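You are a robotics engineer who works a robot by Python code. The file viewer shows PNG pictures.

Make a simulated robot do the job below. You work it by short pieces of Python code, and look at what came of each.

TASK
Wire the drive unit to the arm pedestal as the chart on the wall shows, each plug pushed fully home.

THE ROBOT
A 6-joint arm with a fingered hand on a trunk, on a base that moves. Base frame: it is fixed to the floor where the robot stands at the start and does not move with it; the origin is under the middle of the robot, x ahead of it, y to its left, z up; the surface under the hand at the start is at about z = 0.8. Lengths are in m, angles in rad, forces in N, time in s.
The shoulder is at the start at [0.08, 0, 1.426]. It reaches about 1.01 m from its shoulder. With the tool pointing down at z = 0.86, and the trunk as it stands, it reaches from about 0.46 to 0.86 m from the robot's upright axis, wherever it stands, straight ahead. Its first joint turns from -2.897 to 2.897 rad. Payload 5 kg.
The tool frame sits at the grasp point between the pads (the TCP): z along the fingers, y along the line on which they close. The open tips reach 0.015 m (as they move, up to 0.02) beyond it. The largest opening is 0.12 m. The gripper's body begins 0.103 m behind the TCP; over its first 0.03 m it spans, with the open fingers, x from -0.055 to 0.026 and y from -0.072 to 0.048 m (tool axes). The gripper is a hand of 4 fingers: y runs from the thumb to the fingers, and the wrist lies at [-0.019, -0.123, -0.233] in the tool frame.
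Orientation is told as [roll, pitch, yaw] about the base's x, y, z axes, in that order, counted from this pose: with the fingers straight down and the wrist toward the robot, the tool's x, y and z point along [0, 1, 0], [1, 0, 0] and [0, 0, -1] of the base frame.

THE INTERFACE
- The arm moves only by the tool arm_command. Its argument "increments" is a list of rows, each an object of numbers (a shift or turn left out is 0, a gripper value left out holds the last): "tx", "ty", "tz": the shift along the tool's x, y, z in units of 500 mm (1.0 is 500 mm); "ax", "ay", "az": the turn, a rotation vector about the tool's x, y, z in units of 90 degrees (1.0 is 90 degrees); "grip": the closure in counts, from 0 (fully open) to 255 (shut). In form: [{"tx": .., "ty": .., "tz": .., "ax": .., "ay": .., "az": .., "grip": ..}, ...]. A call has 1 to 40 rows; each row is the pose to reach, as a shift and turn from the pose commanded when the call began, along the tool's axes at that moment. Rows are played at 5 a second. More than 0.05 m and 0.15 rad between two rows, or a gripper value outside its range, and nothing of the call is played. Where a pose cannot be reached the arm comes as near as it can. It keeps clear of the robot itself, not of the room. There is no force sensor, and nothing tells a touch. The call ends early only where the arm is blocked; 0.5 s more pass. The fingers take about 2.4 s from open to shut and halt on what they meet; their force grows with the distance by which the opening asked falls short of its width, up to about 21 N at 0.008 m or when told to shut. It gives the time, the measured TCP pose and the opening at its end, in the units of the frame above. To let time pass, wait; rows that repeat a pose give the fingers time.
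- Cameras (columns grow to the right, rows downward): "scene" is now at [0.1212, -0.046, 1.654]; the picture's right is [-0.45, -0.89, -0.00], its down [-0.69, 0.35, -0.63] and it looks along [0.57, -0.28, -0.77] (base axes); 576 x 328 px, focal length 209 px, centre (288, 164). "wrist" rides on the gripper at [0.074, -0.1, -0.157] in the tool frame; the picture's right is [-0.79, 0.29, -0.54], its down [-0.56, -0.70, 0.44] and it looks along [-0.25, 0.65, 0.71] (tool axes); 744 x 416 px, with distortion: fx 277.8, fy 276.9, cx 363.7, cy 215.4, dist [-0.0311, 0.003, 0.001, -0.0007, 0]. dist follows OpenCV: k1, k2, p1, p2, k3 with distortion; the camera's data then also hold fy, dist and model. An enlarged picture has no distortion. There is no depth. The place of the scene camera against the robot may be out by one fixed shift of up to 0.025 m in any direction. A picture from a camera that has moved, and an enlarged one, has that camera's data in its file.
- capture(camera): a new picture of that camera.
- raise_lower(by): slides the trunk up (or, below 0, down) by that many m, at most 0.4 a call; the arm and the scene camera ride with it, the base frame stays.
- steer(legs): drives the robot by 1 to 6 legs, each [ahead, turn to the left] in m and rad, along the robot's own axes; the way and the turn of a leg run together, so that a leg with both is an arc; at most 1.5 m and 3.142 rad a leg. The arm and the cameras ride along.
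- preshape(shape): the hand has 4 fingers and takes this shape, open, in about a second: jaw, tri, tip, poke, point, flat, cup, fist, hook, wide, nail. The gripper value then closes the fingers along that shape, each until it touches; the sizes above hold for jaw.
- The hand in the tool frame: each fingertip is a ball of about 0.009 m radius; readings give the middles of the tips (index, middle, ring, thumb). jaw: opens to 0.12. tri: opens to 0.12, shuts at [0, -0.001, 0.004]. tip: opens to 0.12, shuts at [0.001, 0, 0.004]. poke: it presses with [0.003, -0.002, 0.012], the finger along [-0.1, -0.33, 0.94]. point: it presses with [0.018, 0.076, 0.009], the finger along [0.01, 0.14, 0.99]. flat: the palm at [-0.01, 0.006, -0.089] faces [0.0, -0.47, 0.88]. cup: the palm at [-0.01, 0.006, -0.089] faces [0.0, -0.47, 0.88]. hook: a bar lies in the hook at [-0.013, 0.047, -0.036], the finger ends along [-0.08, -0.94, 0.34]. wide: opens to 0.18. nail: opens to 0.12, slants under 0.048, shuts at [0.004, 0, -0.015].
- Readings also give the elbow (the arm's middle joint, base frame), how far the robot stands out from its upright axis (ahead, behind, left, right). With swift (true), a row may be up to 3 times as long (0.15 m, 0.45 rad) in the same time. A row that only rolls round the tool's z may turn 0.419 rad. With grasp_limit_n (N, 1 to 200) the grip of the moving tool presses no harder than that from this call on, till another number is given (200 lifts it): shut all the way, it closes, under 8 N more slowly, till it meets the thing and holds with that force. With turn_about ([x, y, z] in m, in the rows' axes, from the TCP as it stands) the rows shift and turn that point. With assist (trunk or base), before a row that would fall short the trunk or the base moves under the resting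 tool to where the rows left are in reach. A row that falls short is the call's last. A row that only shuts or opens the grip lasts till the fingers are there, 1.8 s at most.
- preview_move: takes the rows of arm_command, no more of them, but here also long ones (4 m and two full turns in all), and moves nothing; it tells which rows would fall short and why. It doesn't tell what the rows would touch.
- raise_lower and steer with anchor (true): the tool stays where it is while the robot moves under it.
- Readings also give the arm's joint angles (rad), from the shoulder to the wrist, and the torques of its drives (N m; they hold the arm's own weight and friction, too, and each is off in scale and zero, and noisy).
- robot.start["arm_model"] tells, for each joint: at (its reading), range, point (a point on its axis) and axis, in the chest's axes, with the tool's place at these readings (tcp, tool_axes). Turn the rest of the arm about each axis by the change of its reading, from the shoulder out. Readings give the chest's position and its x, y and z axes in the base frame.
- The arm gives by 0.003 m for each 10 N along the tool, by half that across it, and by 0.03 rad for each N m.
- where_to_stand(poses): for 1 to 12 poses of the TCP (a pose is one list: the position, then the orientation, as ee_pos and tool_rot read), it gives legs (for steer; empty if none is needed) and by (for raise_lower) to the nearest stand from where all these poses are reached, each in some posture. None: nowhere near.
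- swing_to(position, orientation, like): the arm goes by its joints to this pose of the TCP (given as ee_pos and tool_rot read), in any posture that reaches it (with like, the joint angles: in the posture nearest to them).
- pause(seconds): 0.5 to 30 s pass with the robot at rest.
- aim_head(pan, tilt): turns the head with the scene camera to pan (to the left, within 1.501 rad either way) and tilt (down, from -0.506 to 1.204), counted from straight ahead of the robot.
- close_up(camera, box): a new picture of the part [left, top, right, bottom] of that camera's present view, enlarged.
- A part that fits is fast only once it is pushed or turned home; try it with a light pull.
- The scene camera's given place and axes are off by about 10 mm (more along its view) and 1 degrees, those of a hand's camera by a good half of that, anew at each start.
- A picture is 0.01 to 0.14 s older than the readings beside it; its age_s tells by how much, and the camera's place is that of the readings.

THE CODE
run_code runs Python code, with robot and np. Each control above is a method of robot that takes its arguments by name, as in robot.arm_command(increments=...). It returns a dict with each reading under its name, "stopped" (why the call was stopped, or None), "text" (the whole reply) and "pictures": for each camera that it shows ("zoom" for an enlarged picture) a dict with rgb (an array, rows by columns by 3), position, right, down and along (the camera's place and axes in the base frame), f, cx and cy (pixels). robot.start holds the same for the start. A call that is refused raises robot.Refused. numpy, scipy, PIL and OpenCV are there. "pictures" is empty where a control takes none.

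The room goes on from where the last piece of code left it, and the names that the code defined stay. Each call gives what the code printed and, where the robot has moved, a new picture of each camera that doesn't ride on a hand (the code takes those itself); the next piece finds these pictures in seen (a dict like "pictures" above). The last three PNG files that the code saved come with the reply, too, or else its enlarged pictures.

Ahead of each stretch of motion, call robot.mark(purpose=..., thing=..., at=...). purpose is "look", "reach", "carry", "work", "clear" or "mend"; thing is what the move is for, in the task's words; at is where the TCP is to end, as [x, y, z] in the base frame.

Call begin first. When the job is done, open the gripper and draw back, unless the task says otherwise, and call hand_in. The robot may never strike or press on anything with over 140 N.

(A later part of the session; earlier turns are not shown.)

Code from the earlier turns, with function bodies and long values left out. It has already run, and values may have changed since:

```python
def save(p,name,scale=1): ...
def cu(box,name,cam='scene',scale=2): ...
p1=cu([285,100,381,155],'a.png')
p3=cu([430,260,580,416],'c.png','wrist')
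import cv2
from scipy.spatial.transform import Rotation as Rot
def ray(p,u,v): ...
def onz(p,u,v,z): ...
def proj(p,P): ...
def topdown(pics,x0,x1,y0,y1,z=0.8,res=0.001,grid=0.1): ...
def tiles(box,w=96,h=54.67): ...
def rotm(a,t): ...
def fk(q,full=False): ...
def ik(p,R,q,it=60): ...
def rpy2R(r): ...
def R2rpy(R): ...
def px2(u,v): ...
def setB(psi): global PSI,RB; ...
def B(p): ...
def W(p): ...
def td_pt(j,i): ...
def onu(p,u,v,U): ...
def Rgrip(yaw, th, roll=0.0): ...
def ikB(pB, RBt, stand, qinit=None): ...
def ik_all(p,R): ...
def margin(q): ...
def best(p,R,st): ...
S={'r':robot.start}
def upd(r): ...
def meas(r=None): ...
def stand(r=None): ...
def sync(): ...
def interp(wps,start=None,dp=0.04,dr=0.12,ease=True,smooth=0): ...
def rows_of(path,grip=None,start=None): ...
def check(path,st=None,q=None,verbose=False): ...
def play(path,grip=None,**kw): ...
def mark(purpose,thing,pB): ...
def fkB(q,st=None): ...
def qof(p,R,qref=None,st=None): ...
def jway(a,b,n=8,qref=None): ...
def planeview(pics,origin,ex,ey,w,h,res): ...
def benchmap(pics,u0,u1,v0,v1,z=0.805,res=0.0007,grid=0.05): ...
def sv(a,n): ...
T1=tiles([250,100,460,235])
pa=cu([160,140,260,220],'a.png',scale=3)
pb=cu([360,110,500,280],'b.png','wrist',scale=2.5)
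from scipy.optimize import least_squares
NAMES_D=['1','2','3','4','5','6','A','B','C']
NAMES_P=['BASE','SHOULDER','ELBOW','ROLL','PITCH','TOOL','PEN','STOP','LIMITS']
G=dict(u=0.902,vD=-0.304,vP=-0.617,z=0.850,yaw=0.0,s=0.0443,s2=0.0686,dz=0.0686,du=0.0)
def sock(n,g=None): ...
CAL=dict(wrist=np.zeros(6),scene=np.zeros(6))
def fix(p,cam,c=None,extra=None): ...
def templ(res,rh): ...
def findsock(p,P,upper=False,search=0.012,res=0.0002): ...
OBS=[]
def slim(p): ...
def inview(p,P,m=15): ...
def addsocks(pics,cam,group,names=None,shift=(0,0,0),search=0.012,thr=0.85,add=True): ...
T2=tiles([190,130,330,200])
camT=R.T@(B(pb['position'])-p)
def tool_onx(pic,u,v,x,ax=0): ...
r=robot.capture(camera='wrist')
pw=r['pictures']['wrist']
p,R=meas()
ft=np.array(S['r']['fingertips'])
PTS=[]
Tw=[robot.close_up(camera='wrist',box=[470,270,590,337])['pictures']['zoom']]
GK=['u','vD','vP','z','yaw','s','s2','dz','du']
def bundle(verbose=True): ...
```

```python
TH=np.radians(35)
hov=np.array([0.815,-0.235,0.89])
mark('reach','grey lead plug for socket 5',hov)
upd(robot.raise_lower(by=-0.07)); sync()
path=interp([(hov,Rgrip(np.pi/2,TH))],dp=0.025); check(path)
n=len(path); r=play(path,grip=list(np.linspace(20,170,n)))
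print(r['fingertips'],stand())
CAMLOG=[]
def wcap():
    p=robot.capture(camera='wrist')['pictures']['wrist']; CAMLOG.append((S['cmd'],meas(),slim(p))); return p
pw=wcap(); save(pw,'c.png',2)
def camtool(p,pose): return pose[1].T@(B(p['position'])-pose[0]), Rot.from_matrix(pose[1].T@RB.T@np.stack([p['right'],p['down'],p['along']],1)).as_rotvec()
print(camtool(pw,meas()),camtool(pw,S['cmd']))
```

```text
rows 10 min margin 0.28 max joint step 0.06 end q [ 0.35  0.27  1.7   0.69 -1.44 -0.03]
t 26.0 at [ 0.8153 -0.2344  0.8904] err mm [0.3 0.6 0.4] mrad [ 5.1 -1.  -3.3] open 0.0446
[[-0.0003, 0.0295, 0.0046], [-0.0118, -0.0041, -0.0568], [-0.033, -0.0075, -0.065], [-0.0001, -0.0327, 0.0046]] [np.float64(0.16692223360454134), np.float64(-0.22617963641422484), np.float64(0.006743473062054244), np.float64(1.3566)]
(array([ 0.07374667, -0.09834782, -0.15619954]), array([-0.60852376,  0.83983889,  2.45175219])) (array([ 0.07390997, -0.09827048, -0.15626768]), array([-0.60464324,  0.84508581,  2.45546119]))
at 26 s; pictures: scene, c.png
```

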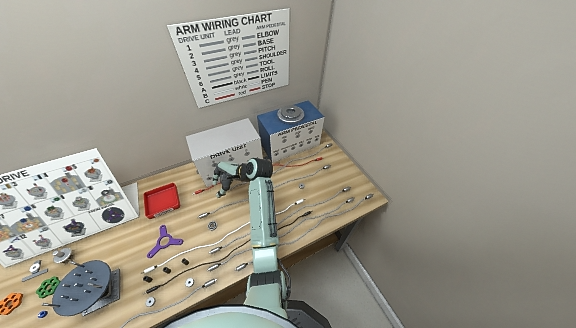

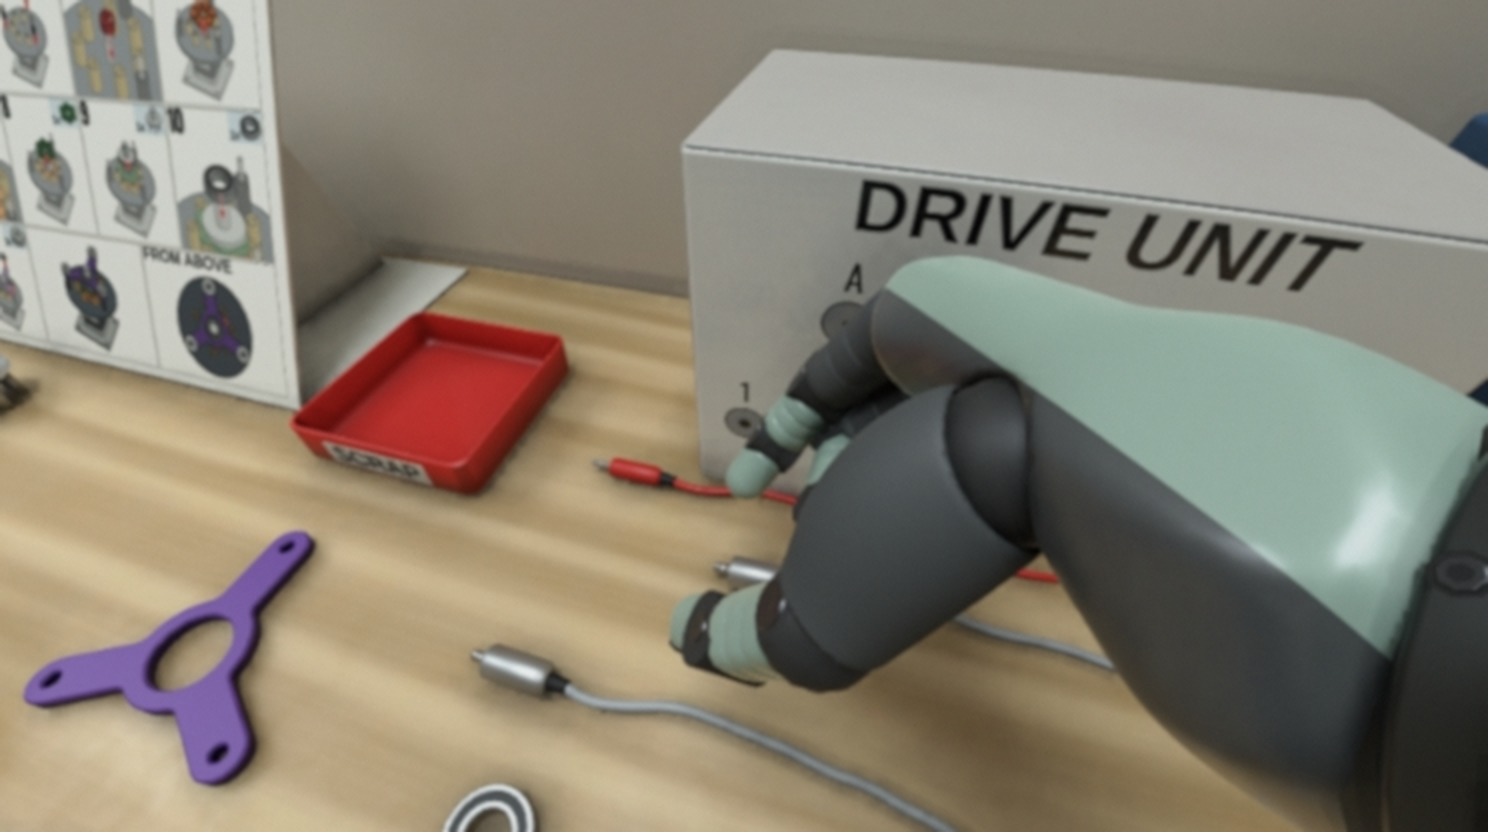

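```python
def zoom_at(cam,P,size=0.06,name=None,scale=2):
    base=robot.capture(camera=cam)['pictures'][cam]; q=fix(base,cam); uv=proj(q,W(P)); d=(W(P)-q['position'])@q['along']
    hh=max(size/2*q['f']/d, base['rgb'].shape[0]/12); ww=hh*base['rgb'].shape[1]/base['rgb'].shape[0]
    H,Wd=base['rgb'].shape[:2]; cx=np.clip(uv[0],ww,Wd-ww); cy=np.clip(uv[1],hh,H-hh)
    p=robot.close_up(camera=cam,box=[float(cx-ww),float(cy-hh),float(cx+ww),float(cy+hh)])['pictures']['zoom']
    if name: save(p,name,scale)
    return p
T3=tiles([180,120,330,175])
print(addsocks(T3,'scene','s2',search=0.008))
za=zoom_at('wrist',[0.87,-0.215,0.83],0.11,'a.png')
zb=zoom_at('wrist',[0.775,-0.15,0.812],0.05,'b.png')
zc=zoom_at('scene',[0.83,-0.2,0.85],0.05,'c.png')
print(addsocks([za],'wrist','w2',names=['1'],search=0.008,thr=0.6))
```

```text
{'1': (0.86, [0.2, -1.2]), 'B': (0.94, [-0.1, -1.3]), 'C': (0.94, [-0.2, -1.3]), 'SHOULDER': (0.94, [-0.5, -1.4]), 'ELBOW': (0.94, [-0.6, -1.4]), 'ROLL': (0.94, [-0.6, -1.4]), 'PITCH': (0.94, [-0.7, -1.4]), 'TOOL': (0.95, [-0.8, -1.4]), 'PEN': (0.94, [-0.5, -1.4]), 'STOP': (0.94, [-0.6, -1.4]), 'LIMITS': (0.94, [-0.6, -1.4])}
{'1': (0.6, [-0.5, 2.1])}
at 26 s; pictures: a.png, b.png, c.png
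```

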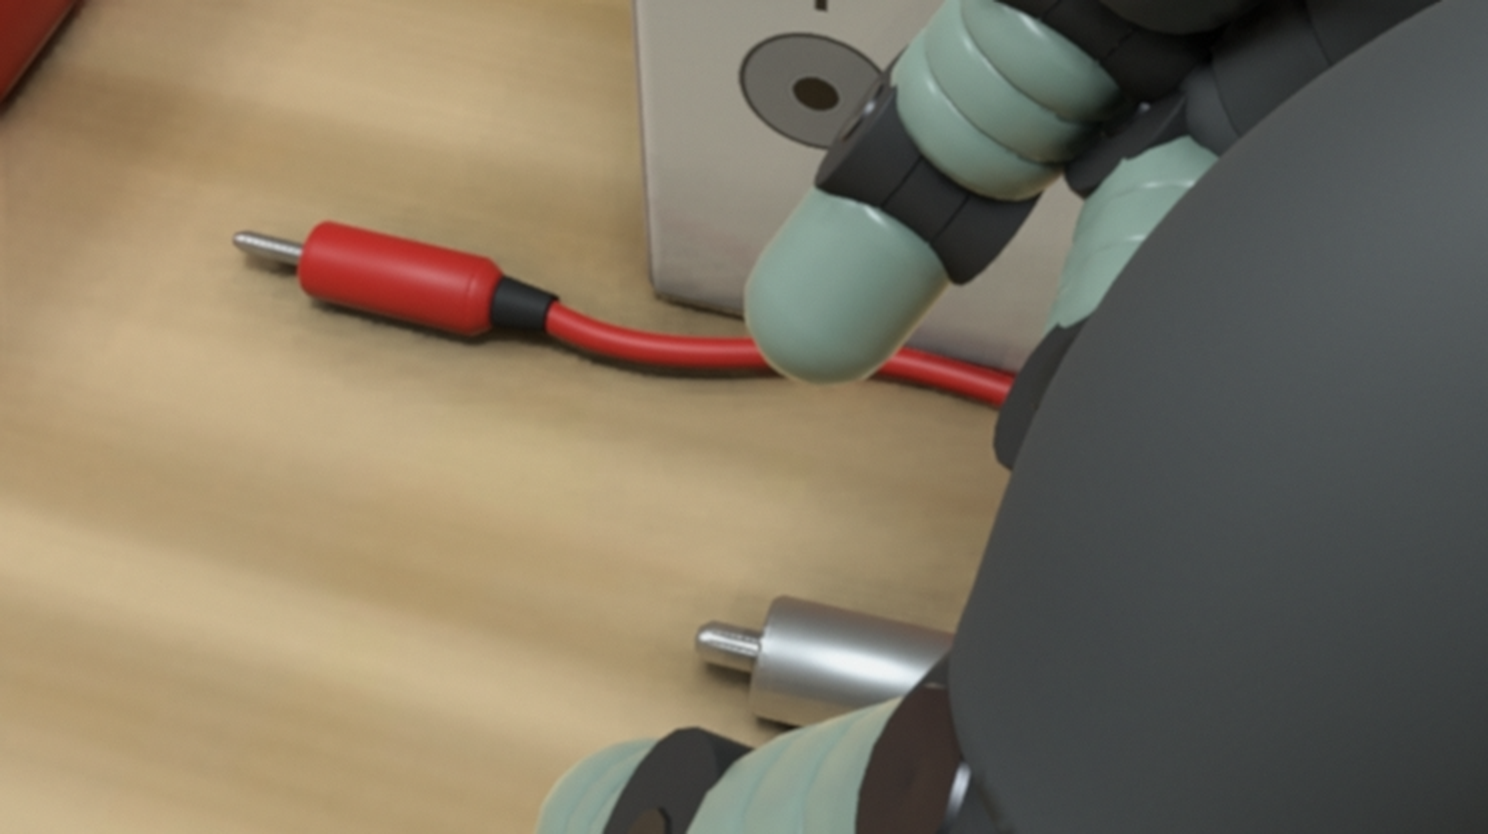

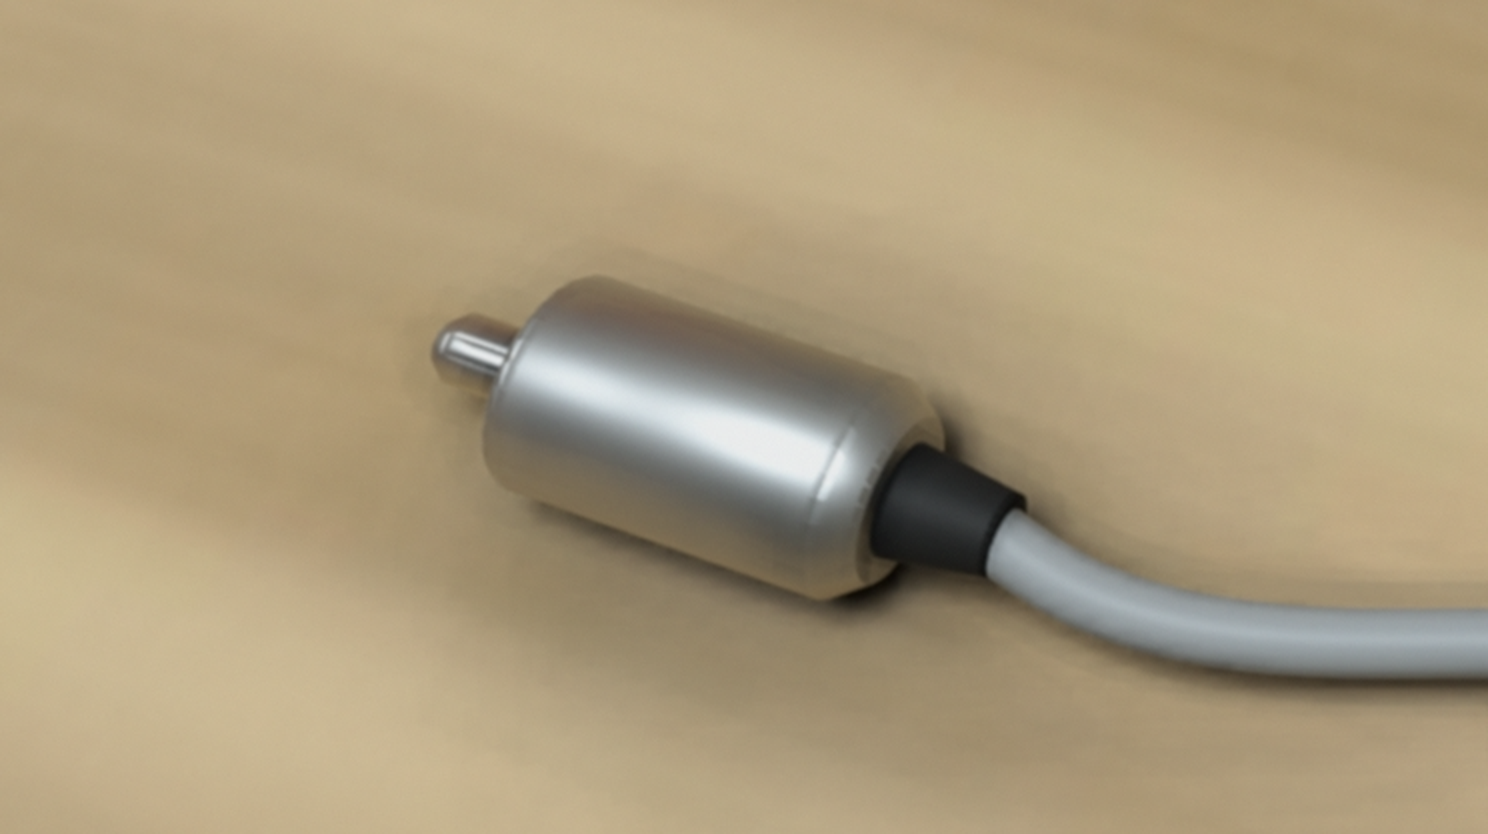

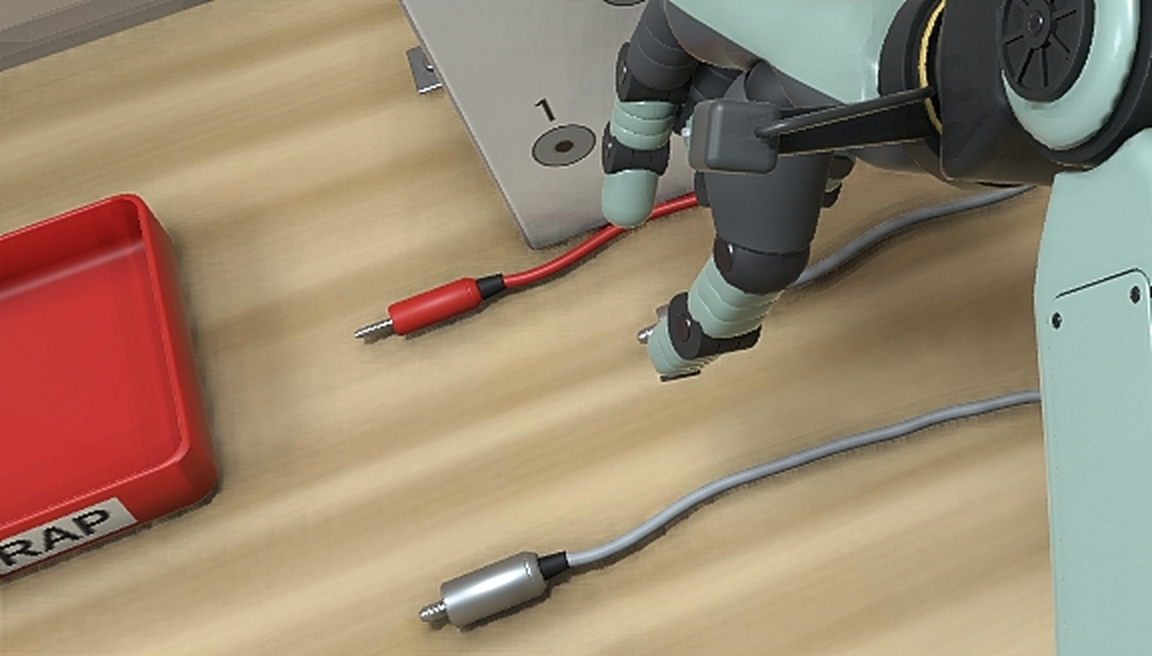

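```python
OBS.pop()
def P2(u,v): return np.array(px2(u,v))
p,R=meas(); p=(p+S['cmd'][0])/2; ft=np.array(S['r']['fingertips'])
sa,sb,sc_=slim(za),slim(zb),slim(zc)
OBS.append(('wrist','w2',sa,'1',P2(815,93)))
PTS.append(('wrist','w2',sa,p+R@ft[0],P2(823,305),0.001))
PTS.append(('scene','s2',sc_,p+R@ft[0],P2(627,201),0.001))
PTS.append(('scene','s2',sc_,p+R@ft[3],P2(675,352),0.0015))
FREE=[[('wrist','w2',sa,P2(233,239)),('scene','s2',sc_,P2(355,335))],
      [('wrist','w2',sa,P2(657,297)),('scene','s2',sc_,P2(533,249)),('scene','s0',slim(p1),P2(101,616))],
      [('wrist','w2',sb,P2(440,348)),('scene','s2',sc_,P2(419,615))],
      [('wrist','w2',sb,P2(1005,541)),('scene','s2',sc_,P2(567,559))]]
def tri(rays):
    A=np.zeros((3,3)); b=np.zeros(3)
    for o,d in rays: M=np.eye(3)-np.outer(d,d); A+=M; b+=M@o
    X=np.linalg.solve(A,b); return X,[ (X-o)-d*((X-o)@d) for o,d in rays]
def bundle(verbose=True):
    groups=sorted({(o[0],o[1]) for o in OBS}|{(o[0],o[1]) for o in PTS}|{(o[0],o[1]) for f in FREE for o in f}); gi={g:i for i,g in enumerate(groups)}
    x0=np.r_[CAL['wrist'],CAL['scene'],[G[k] for k in GK],np.zeros(6*len(groups))]
    def un(x): return dict(wrist=x[:6],scene=x[6:12]),dict(zip(GK,x[12:21])),x[21:].reshape(-1,6)
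    def res(x,parts=False):
        c,g,e=un(x); out=[]; cache={}; fr=[]; Xs=[]
        def cam_(cam,gr,pic):
            k=id(pic)
            if k not in cache: cache[k]=fix(pic,cam,c[cam],e[gi[(cam,gr)]])
            return cache[k]
        for cam,gr,pic,n,uv in OBS:
            q=cam_(cam,gr,pic); P=W(sock(n,g)); d=np.linalg.norm(P-q['position']); out.append((proj(q,P)-uv)/pic['f']*d/(0.0001+0.0002*d))
        for cam,gr,pic,P,uv,sg in PTS:
            q=cam_(cam,gr,pic); P=W(P); d=np.linalg.norm(P-q['position']); out.append((proj(q,P)-uv)/pic['f']*d/sg)
        for f in FREE:
            X,rs=tri([ray(cam_(cam,gr,pic),*uv) for cam,gr,pic,uv in f]); fr+=list(np.ravel(rs)/0.0004); Xs.append(B(X))
        pri=np.r_[c['wrist']/([.004]*3+[.007]*3),c['scene']/([.016]*3+[.012]*3),(e/([S['gs'][0]]*3+[S['gs'][1]]*3)).ravel(),(g['s']-0.045)/0.0005,(g['s2']-0.07)/0.001,(g['dz']-0.07)/0.001,g['du']/0.0005]
        if parts: return np.array(out),pri,np.array(fr),np.array(Xs)
        return np.r_[np.ravel(out),fr,pri]
    s=least_squares(res,x0,x_scale=1e-3,loss='soft_l1',f_scale=2.0); c,g,e=un(s.x); CAL.update(c); G.update(g)
    S['gerr']={g_:e[i] for g_,i in gi.items()}
    cov=np.linalg.inv(s.jac.T@s.jac); sd=np.sqrt(np.diag(cov))
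    o,pri,fr,Xs=res(s.x,True); S['Xs']=Xs
    if verbose:
        print('wrist',(c['wrist']*1e3).round(1),'+-',(sd[:6]*1e3).round(1)); print('scene',(c['scene']*1e3).round(1),'+-',(sd[6:12]*1e3).round(1))
        print({k:round(float(v),4) for k,v in g.items()},(sd[12:21]*1e3).round(1)); print('rms',np.sqrt((o**2).mean()).round(2),'pts',o[len(OBS):].round(1).tolist(),'free',np.sqrt((fr**2).mean()).round(2),'grp rms',np.sqrt((pri[12:-4]**2).mean()).round(2)); print(Xs.round(4))
S['gs']=(0.0008,0.0015)
bundle()
zt=S['Xs'][1][2]
q=fix(zb,'wrist',extra=S['gerr'][('wrist','w2')])
im=benchmap([q],0.755,0.795,-0.185,-0.115,z=zt+0.009,res=0.00005,grid=0.005); sv(im,'a.png')
q=fix(za,'wrist',extra=S['gerr'][('wrist','w2')])
im=benchmap([q],0.83,0.915,-0.26,-0.115,z=zt+0.008,res=0.0001,grid=0.01); sv(im,'b.png')
```

```text
wrist [-1.2  4.1 -4.3  3.2  7.   0. ] +- [1.1 1.1 2.3 2.7 2.8 2.5]
scene [ 5.8 -9.3 -8.4 -1.  13.1 -0.8] +- [1.8 2.3 2.6 2.5 2.1 2.4]
{'u': 0.905, 'vD': -0.3277, 'vP': -0.6464, 'z': 0.8555, 'yaw': 0.0029, 's': 0.0448, 's2': 0.0698, 'dz': 0.0697, 'du': 0.0001} [2.5 0.7 1.3 2.6 3.  0.1 0.2 0.3 0.3]
rms 0.3 pts [[-0.4, 0.1], [-0.8, 0.7], [0.3, -0.6], [-0.2, -0.5], [0.3, 0.7], [0.6, 1.1], [0.2, -1.1]] free 0.6 grp rms 0.4
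[[ 0.8927 -0.1252  0.8089]
 [ 0.9036 -0.191   0.8054]
 [ 0.7715 -0.1242  0.8107]
 [ 0.771  -0.1726  0.8093]]
at 26 s; pictures: a.png, b.png
```

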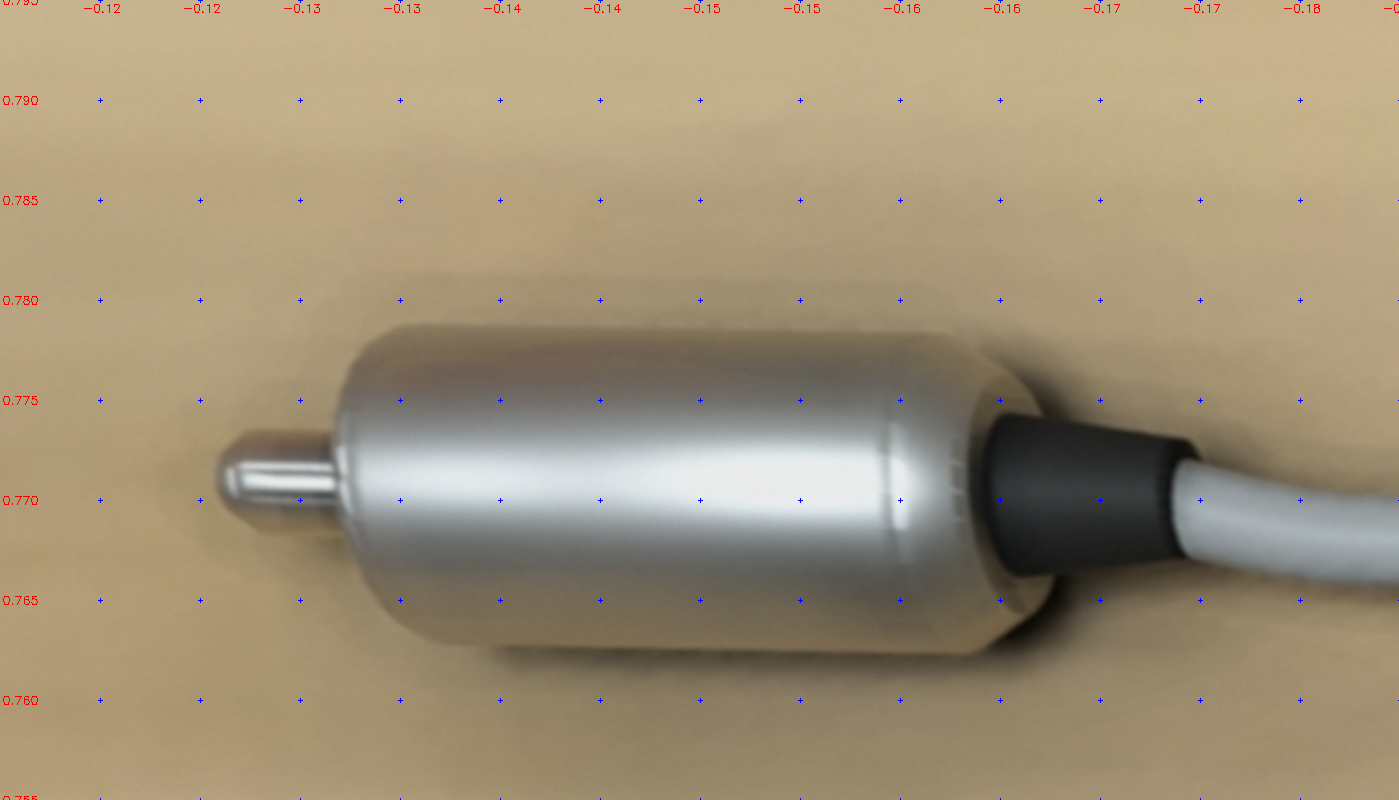

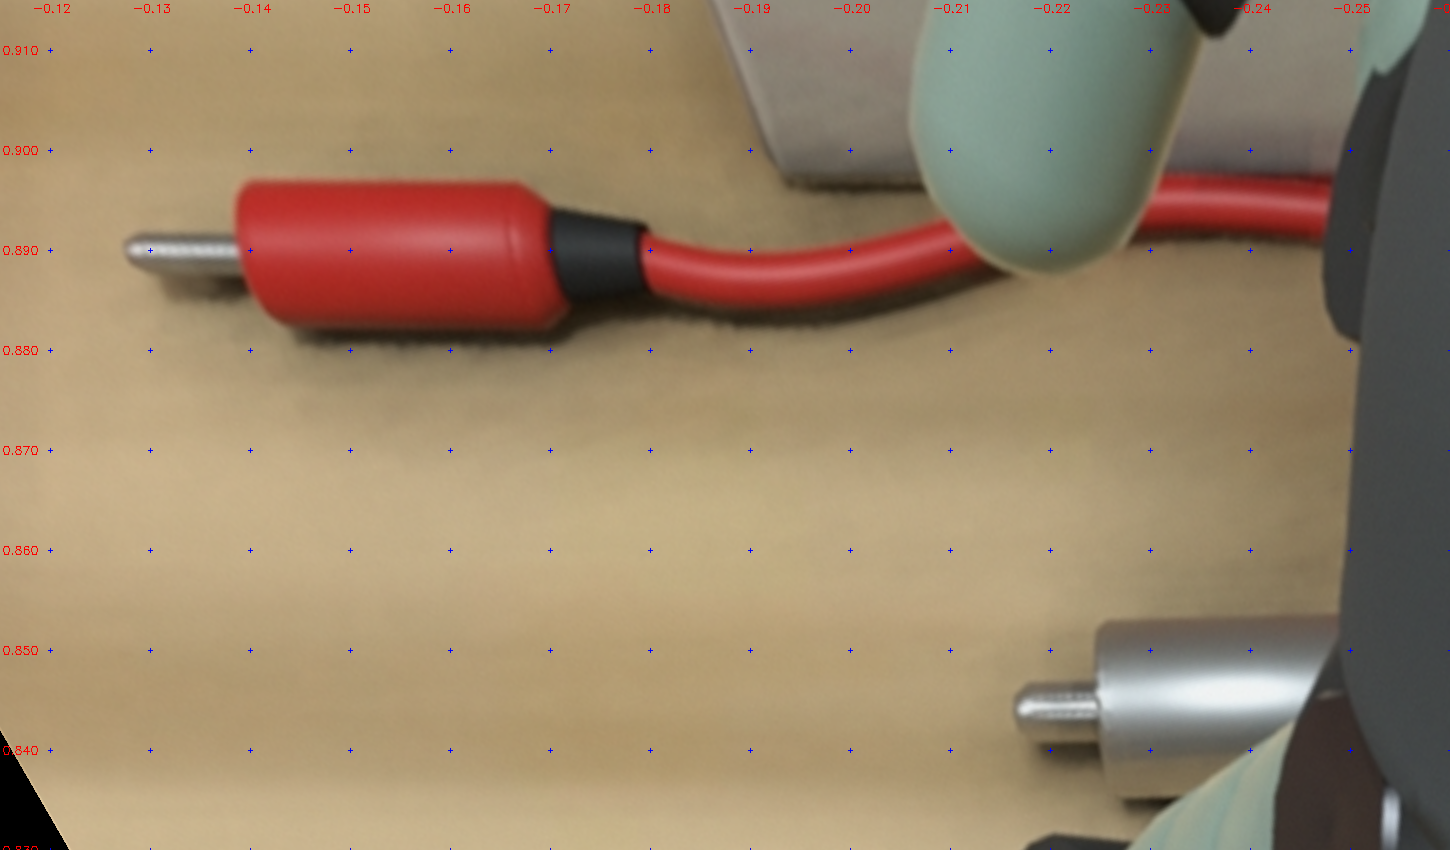

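```python
p,R=meas()
qw=fix(pw,'wrist'); qs=fix(zc,'scene',extra=S['gerr'][('scene','s2')])
zd=zoom_at('wrist',p+R@np.array([0,0.04,-0.04]),0.09,'a.png')
X,rs=tri([ray(fix(za,'wrist'),*P2(868,108)),ray(qs,*P2(612,152))]); print('iDIP',R.T@(B(X)-p),np.round(rs,4))
X,rs=tri([ray(qw,*P2(797,383)),ray(qs,*P2(625,70))]); print('iPIP',R.T@(B(X)-p),np.round(rs,4))
ze=zoom_at('scene',p+R@np.array([0,0.02,-0.05]),0.09,'b.png',scale=3)
```

```text
iDIP [ 0.01572835  0.0277798  -0.02370753] [[-0.0005  0.0009 -0.0006]
 [ 0.0005 -0.0009  0.0006]]
iPIP [ 0.00754138  0.05712815 -0.02961971] [[ 0.0001 -0.0015  0.0004]
 [-0.0001  0.0015 -0.0004]]
at 26 s; pictures: a.png, b.png
```

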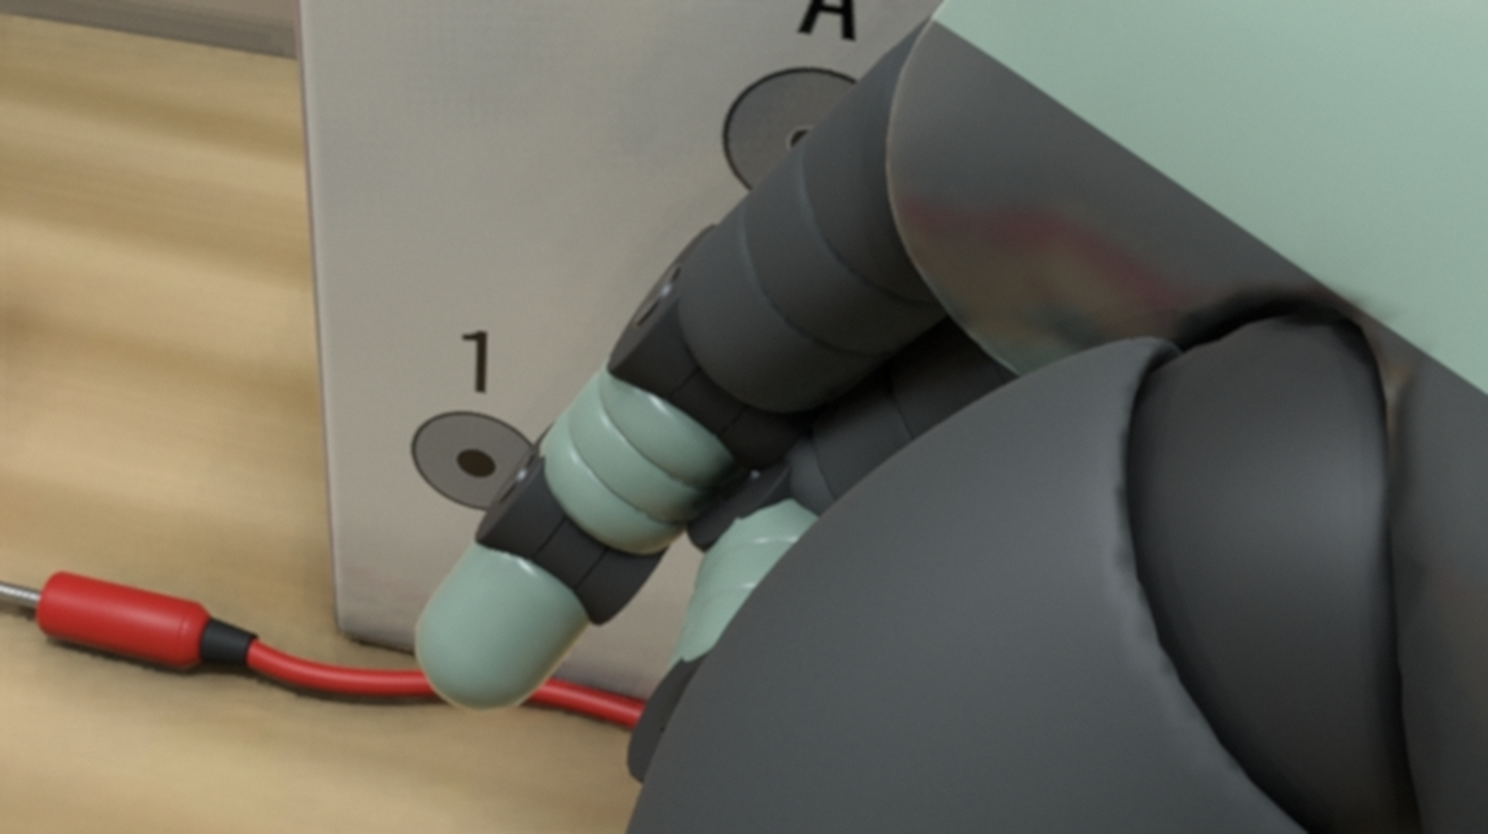

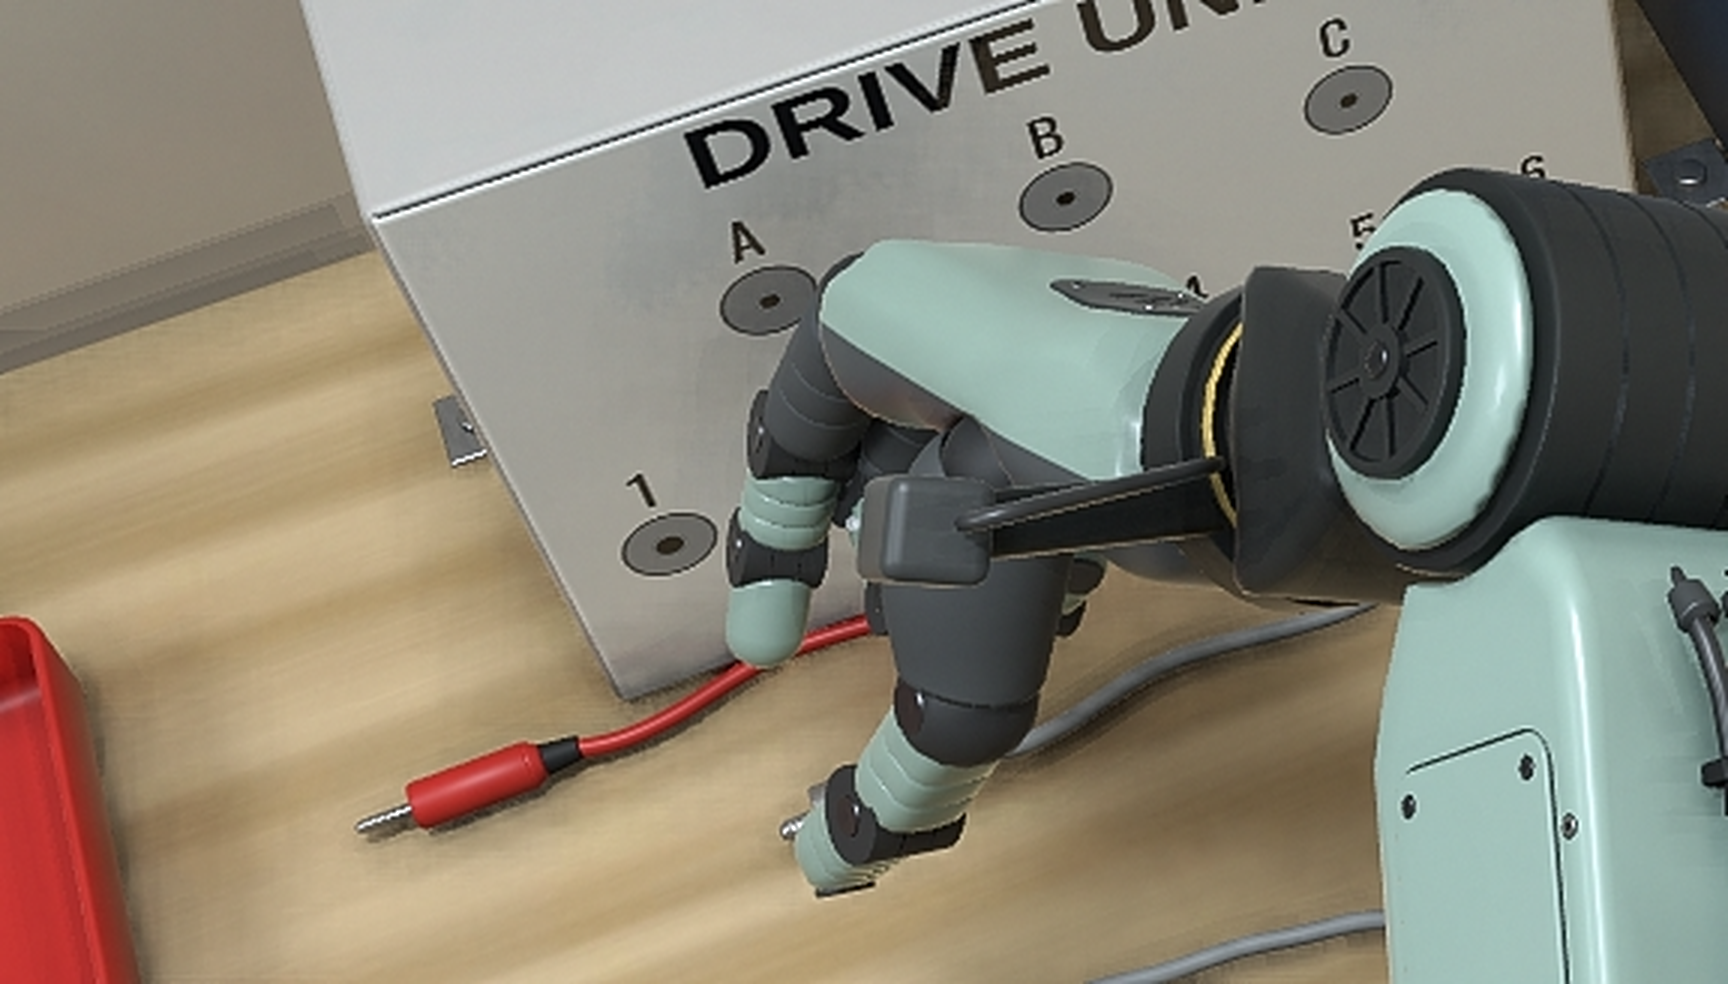

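```python
PIN=np.array([0,-0.001,0.0045])
def tcp_for(pinch,R): return np.array(pinch)-R@PIN
Rg=Rgrip(np.radians(91.5),TH); pg=tcp_for([0.8445,-0.242,0.8135],Rg)
path=interp([(pg+[-0.003,0,0.03],Rg,0.02),(pg,Rg,0.008)],smooth=1); check(path); n=len(path)
mark('reach','grey lead plug for socket 5',pg)
r=play(path,grip=[min(198,178+10*i) for i in range(n)]); print(r['fingertips'],r['joint torques'])
pw=wcap(); print(camtool(pw,meas()),camtool(pw,S['cmd']))
za=zoom_at('wrist',pg,0.08,'a.png'); zb=zoom_at('scene',pg+[0.01,0,0.02],0.05,'b.png')
```

```text
rows 9 min margin 0.58 max joint step 0.07 end q [ 0.35  0.33  1.39  0.74 -1.27 -0.22]
t 28.2 at [ 0.8461 -0.2441  0.8164] err mm [ 0.6  0.5 -0.8] mrad [ 1.2 -2.  -2.5] open 0.0283
[[0.0014, 0.0218, 0.0038], [-0.0111, -0.0048, -0.0561], [-0.033, -0.0075, -0.065], [-0.0001, -0.0234, 0.0037]] [-0.48, 18.39, 0.27, 10.56, 1.1, 0.71, -0.09]
(array([ 0.07574588, -0.09883019, -0.15697187]), array([-0.60906591,  0.83677809,  2.4517135 ])) (array([ 0.07558069, -0.09866443, -0.15584715]), array([-0.60932865,  0.84102444,  2.45222018]))
at 28 s; pictures: scene, a.png, b.png
```

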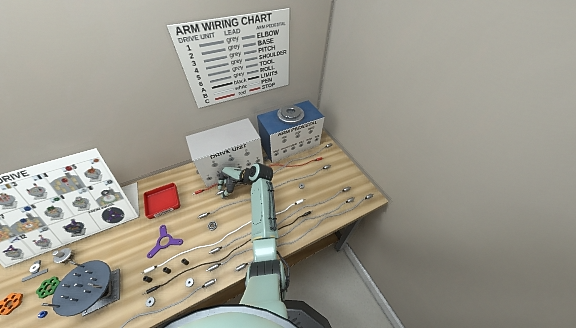

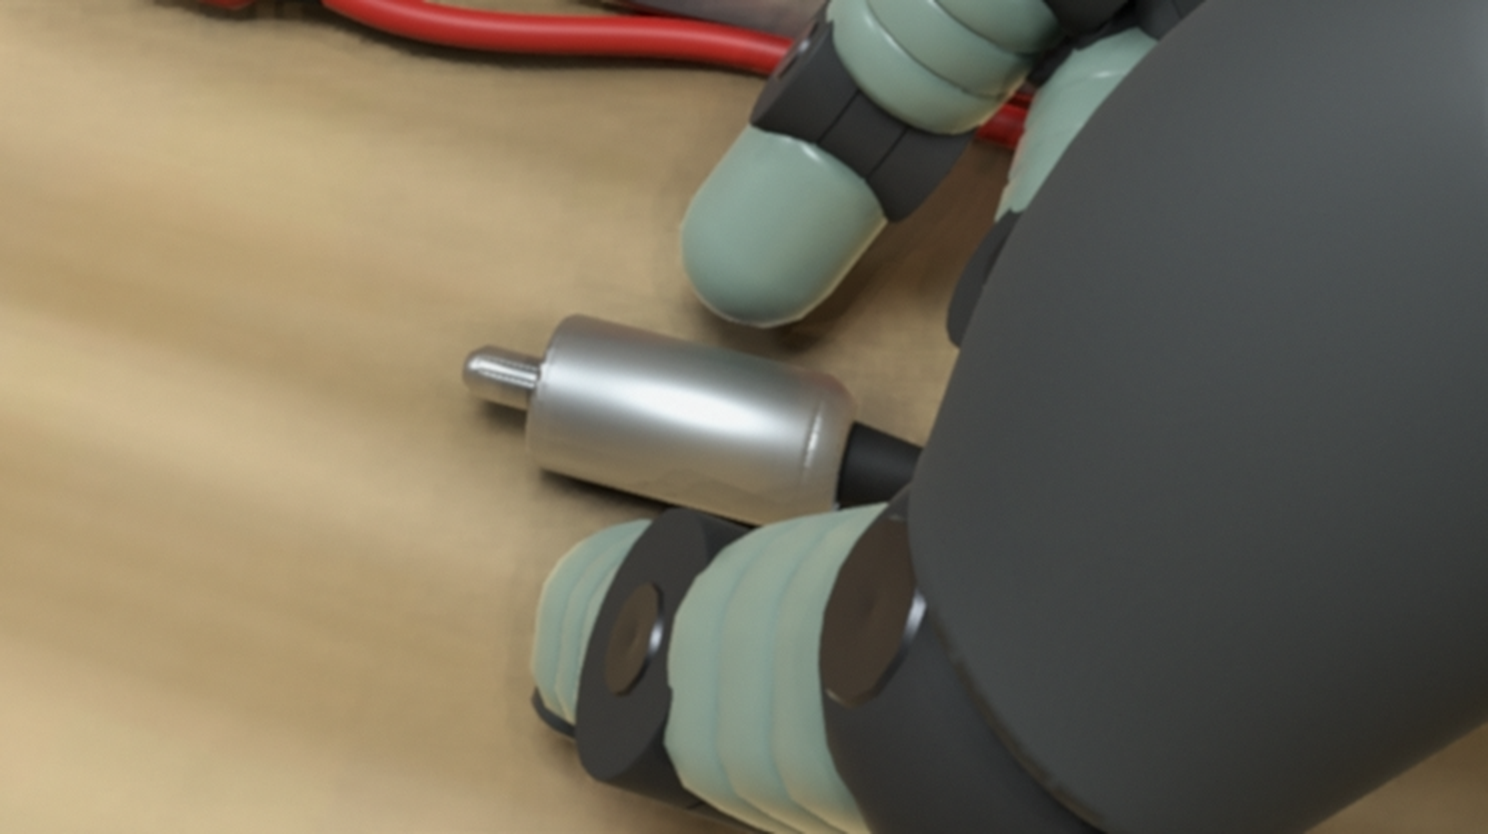

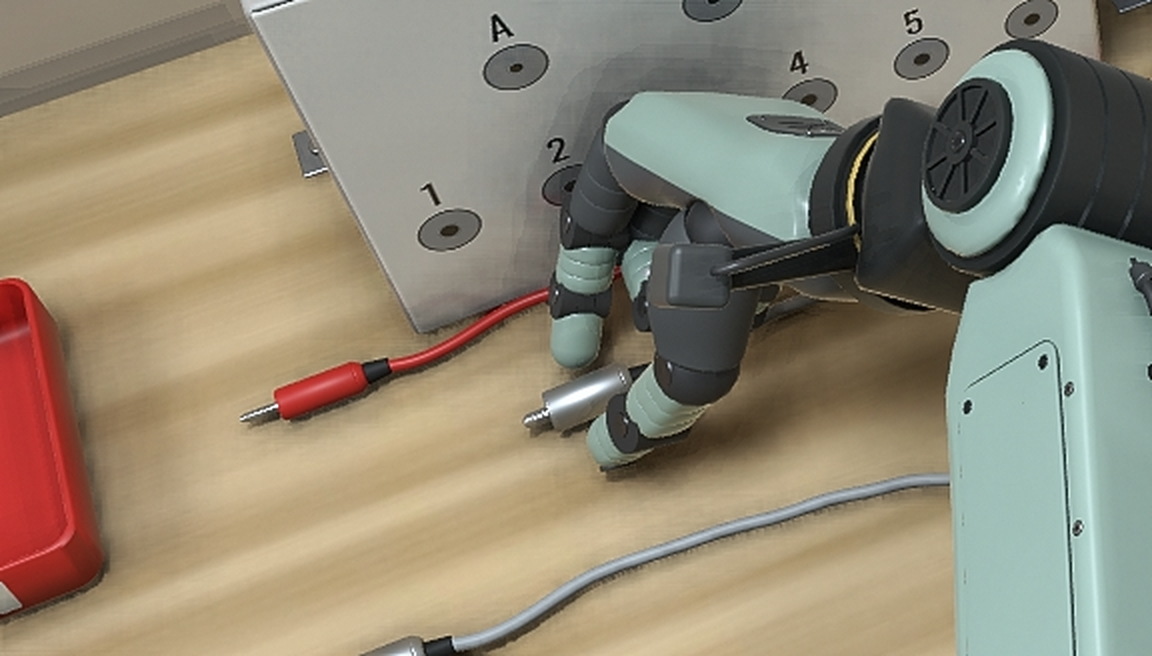

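```python
BOXW=[315,235,435,302]
def wz(box=None): return robot.close_up(camera='wrist',box=box or BOXW)['pictures']['zoom']
w_a=wz([290,225,410,292])
pg2=pg+[0,0,-0.003]
r=play([(pg2,Rg)]); print(r['fingertips'],r['joint torques'])
w_b=wz([290,225,410,292]); save(w_a,'a.png',2); save(w_b,'b.png',2)
def shift(a,b,box):
    x0,y0,x1,y1=box; A=cv2.cvtColor(a['rgb'].astype(np.uint8),cv2.COLOR_RGB2GRAY).astype(np.float32); Bm=cv2.cvtColor(b['rgb'].astype(np.uint8),cv2.COLOR_RGB2GRAY).astype(np.float32)
    m=cv2.matchTemplate(Bm,A[y0:y1,x0:x1],cv2.TM_CCOEFF_NORMED); i,j=np.unravel_index(np.argmax(m),m.shape)
    di=0.5*(m[i-1,j]-m[i+1,j])/(m[i-1,j]-2*m[i,j]+m[i+1,j]); dj=0.5*(m[i,j-1]-m[i,j+1])/(m[i,j-1]-2*m[i,j]+m[i,j+1])
    return np.array([j+dj-x0,i+di-y0]),m[i,j]
q=fix(w_a,'wrist'); P=np.array([0.8455,-0.222,0.811]); uv=proj(q,W(P)); print(uv,'expected shift',proj(q,W(P+[0,0,0.003]))-uv)
u,v=uv.astype(int); print(shift(w_a,w_b,[u-50,v-45,u+60,v+45]))
```

```text
t 28.7 at [ 0.8459 -0.2435  0.816 ] err mm [0.3 1.  1.8] mrad [ 1.2 -2.  -2.5] open 0.0283
[[0.0014, 0.0218, 0.0038], [-0.0111, -0.0048, -0.0561], [-0.033, -0.0075, -0.065], [-0.0004, -0.0233, 0.003]] [-0.55, 16.99, 0.3, 8.55, 0.76, 0.56, -0.25]
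[305.61306773 256.1373261 ] expected shift [ -1.65923606 -13.83907708]
(array([-3.2809684 , -4.16697809]), np.float32(0.997469))
at 29 s; pictures: scene, a.png, b.png
```

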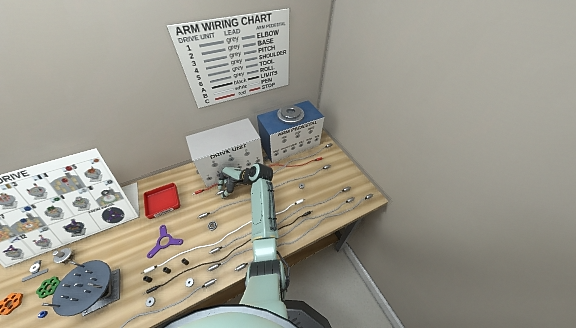

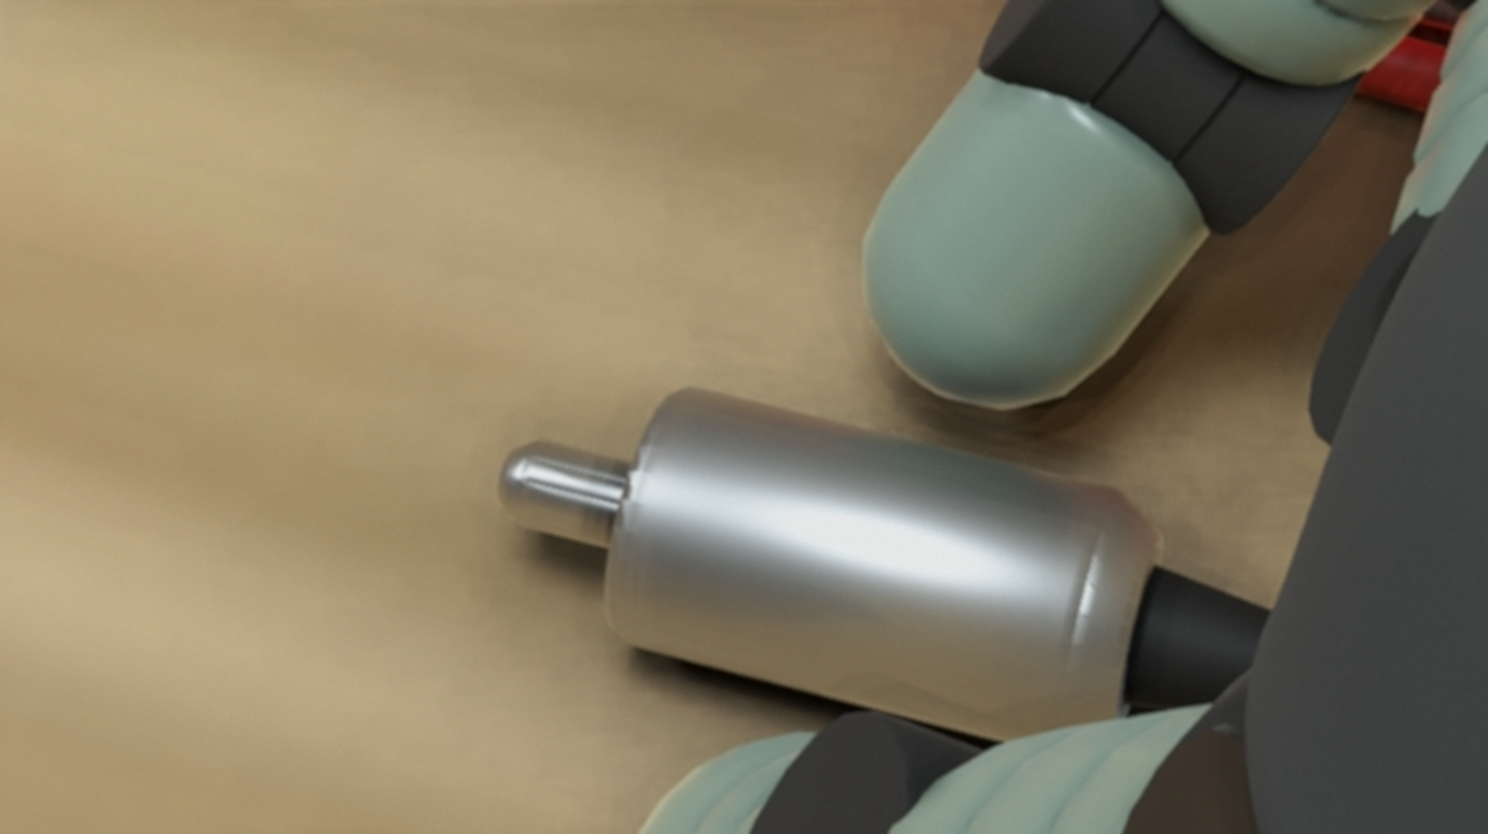

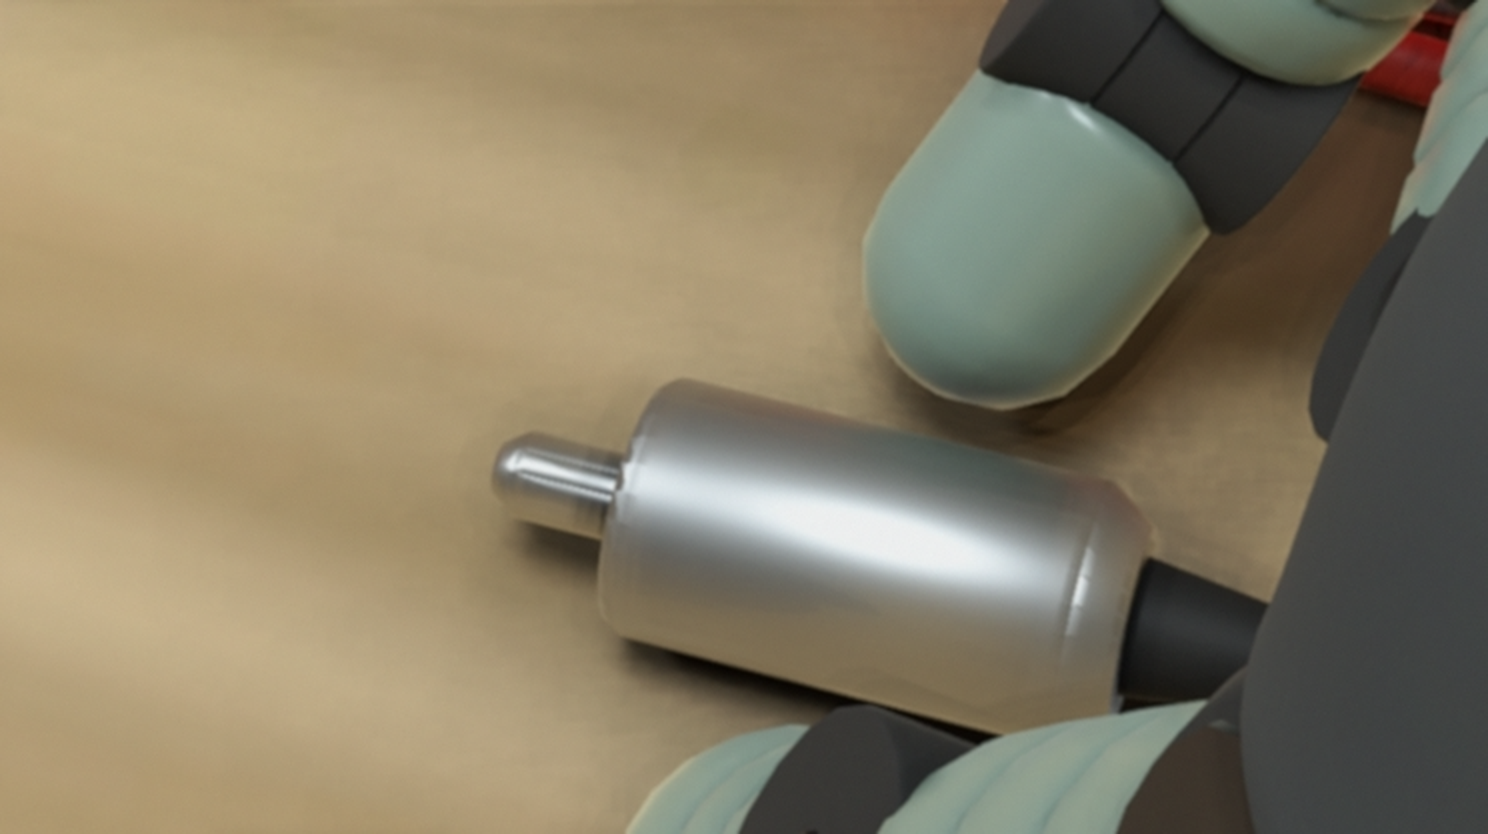

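```python
pg3=pg+[0,0,-0.0015]
r=play([(pg3,Rg)],grip=255); print(r['fingertips'],r['joint torques'])
w_a=wz([290,225,410,292]); save(w_a,'a.png',2)
mark('carry','grey lead plug for socket 5',pg+[-0.02,0,0.04])
r=play(interp([(pg+[-0.002,0,0.012],Rg,0.008),(pg+[-0.02,0,0.04],Rg,0.02)],ease=False)); print(r['fingertips'])
w_b=wz([290,235,410,302]); save(w_b,'b.png',2)
zb=zoom_at('scene',pg+[0.0,0,0.04],0.05,'c.png')
```

```text
t 29.4 at [ 0.8455 -0.243   0.8151] err mm [-0.1  1.5 -0.6] mrad [-2.8 -3.1 -1.5] open 0.0206
[[0.0022, 0.0194, 0.0049], [-0.0111, -0.0048, -0.0561], [-0.033, -0.0075, -0.065], [0.0009, -0.018, 0.0037]] [-0.37, 17.89, 0.23, 9.64, 1.05, 0.78, -0.18]
t 30.8 at [ 0.8271 -0.2444  0.8567] err mm [ 1.5  0.2 -0.5] mrad [-3.8 -4.1 -1.5] open 0.0
[[0.0026, 0.009, 0.0062], [-0.0114, -0.0042, -0.0556], [-0.0332, -0.0081, -0.0652], [-0.0002, -0.0077, 0.0033]]
at 31 s; pictures: scene, a.png, b.png, c.png
```

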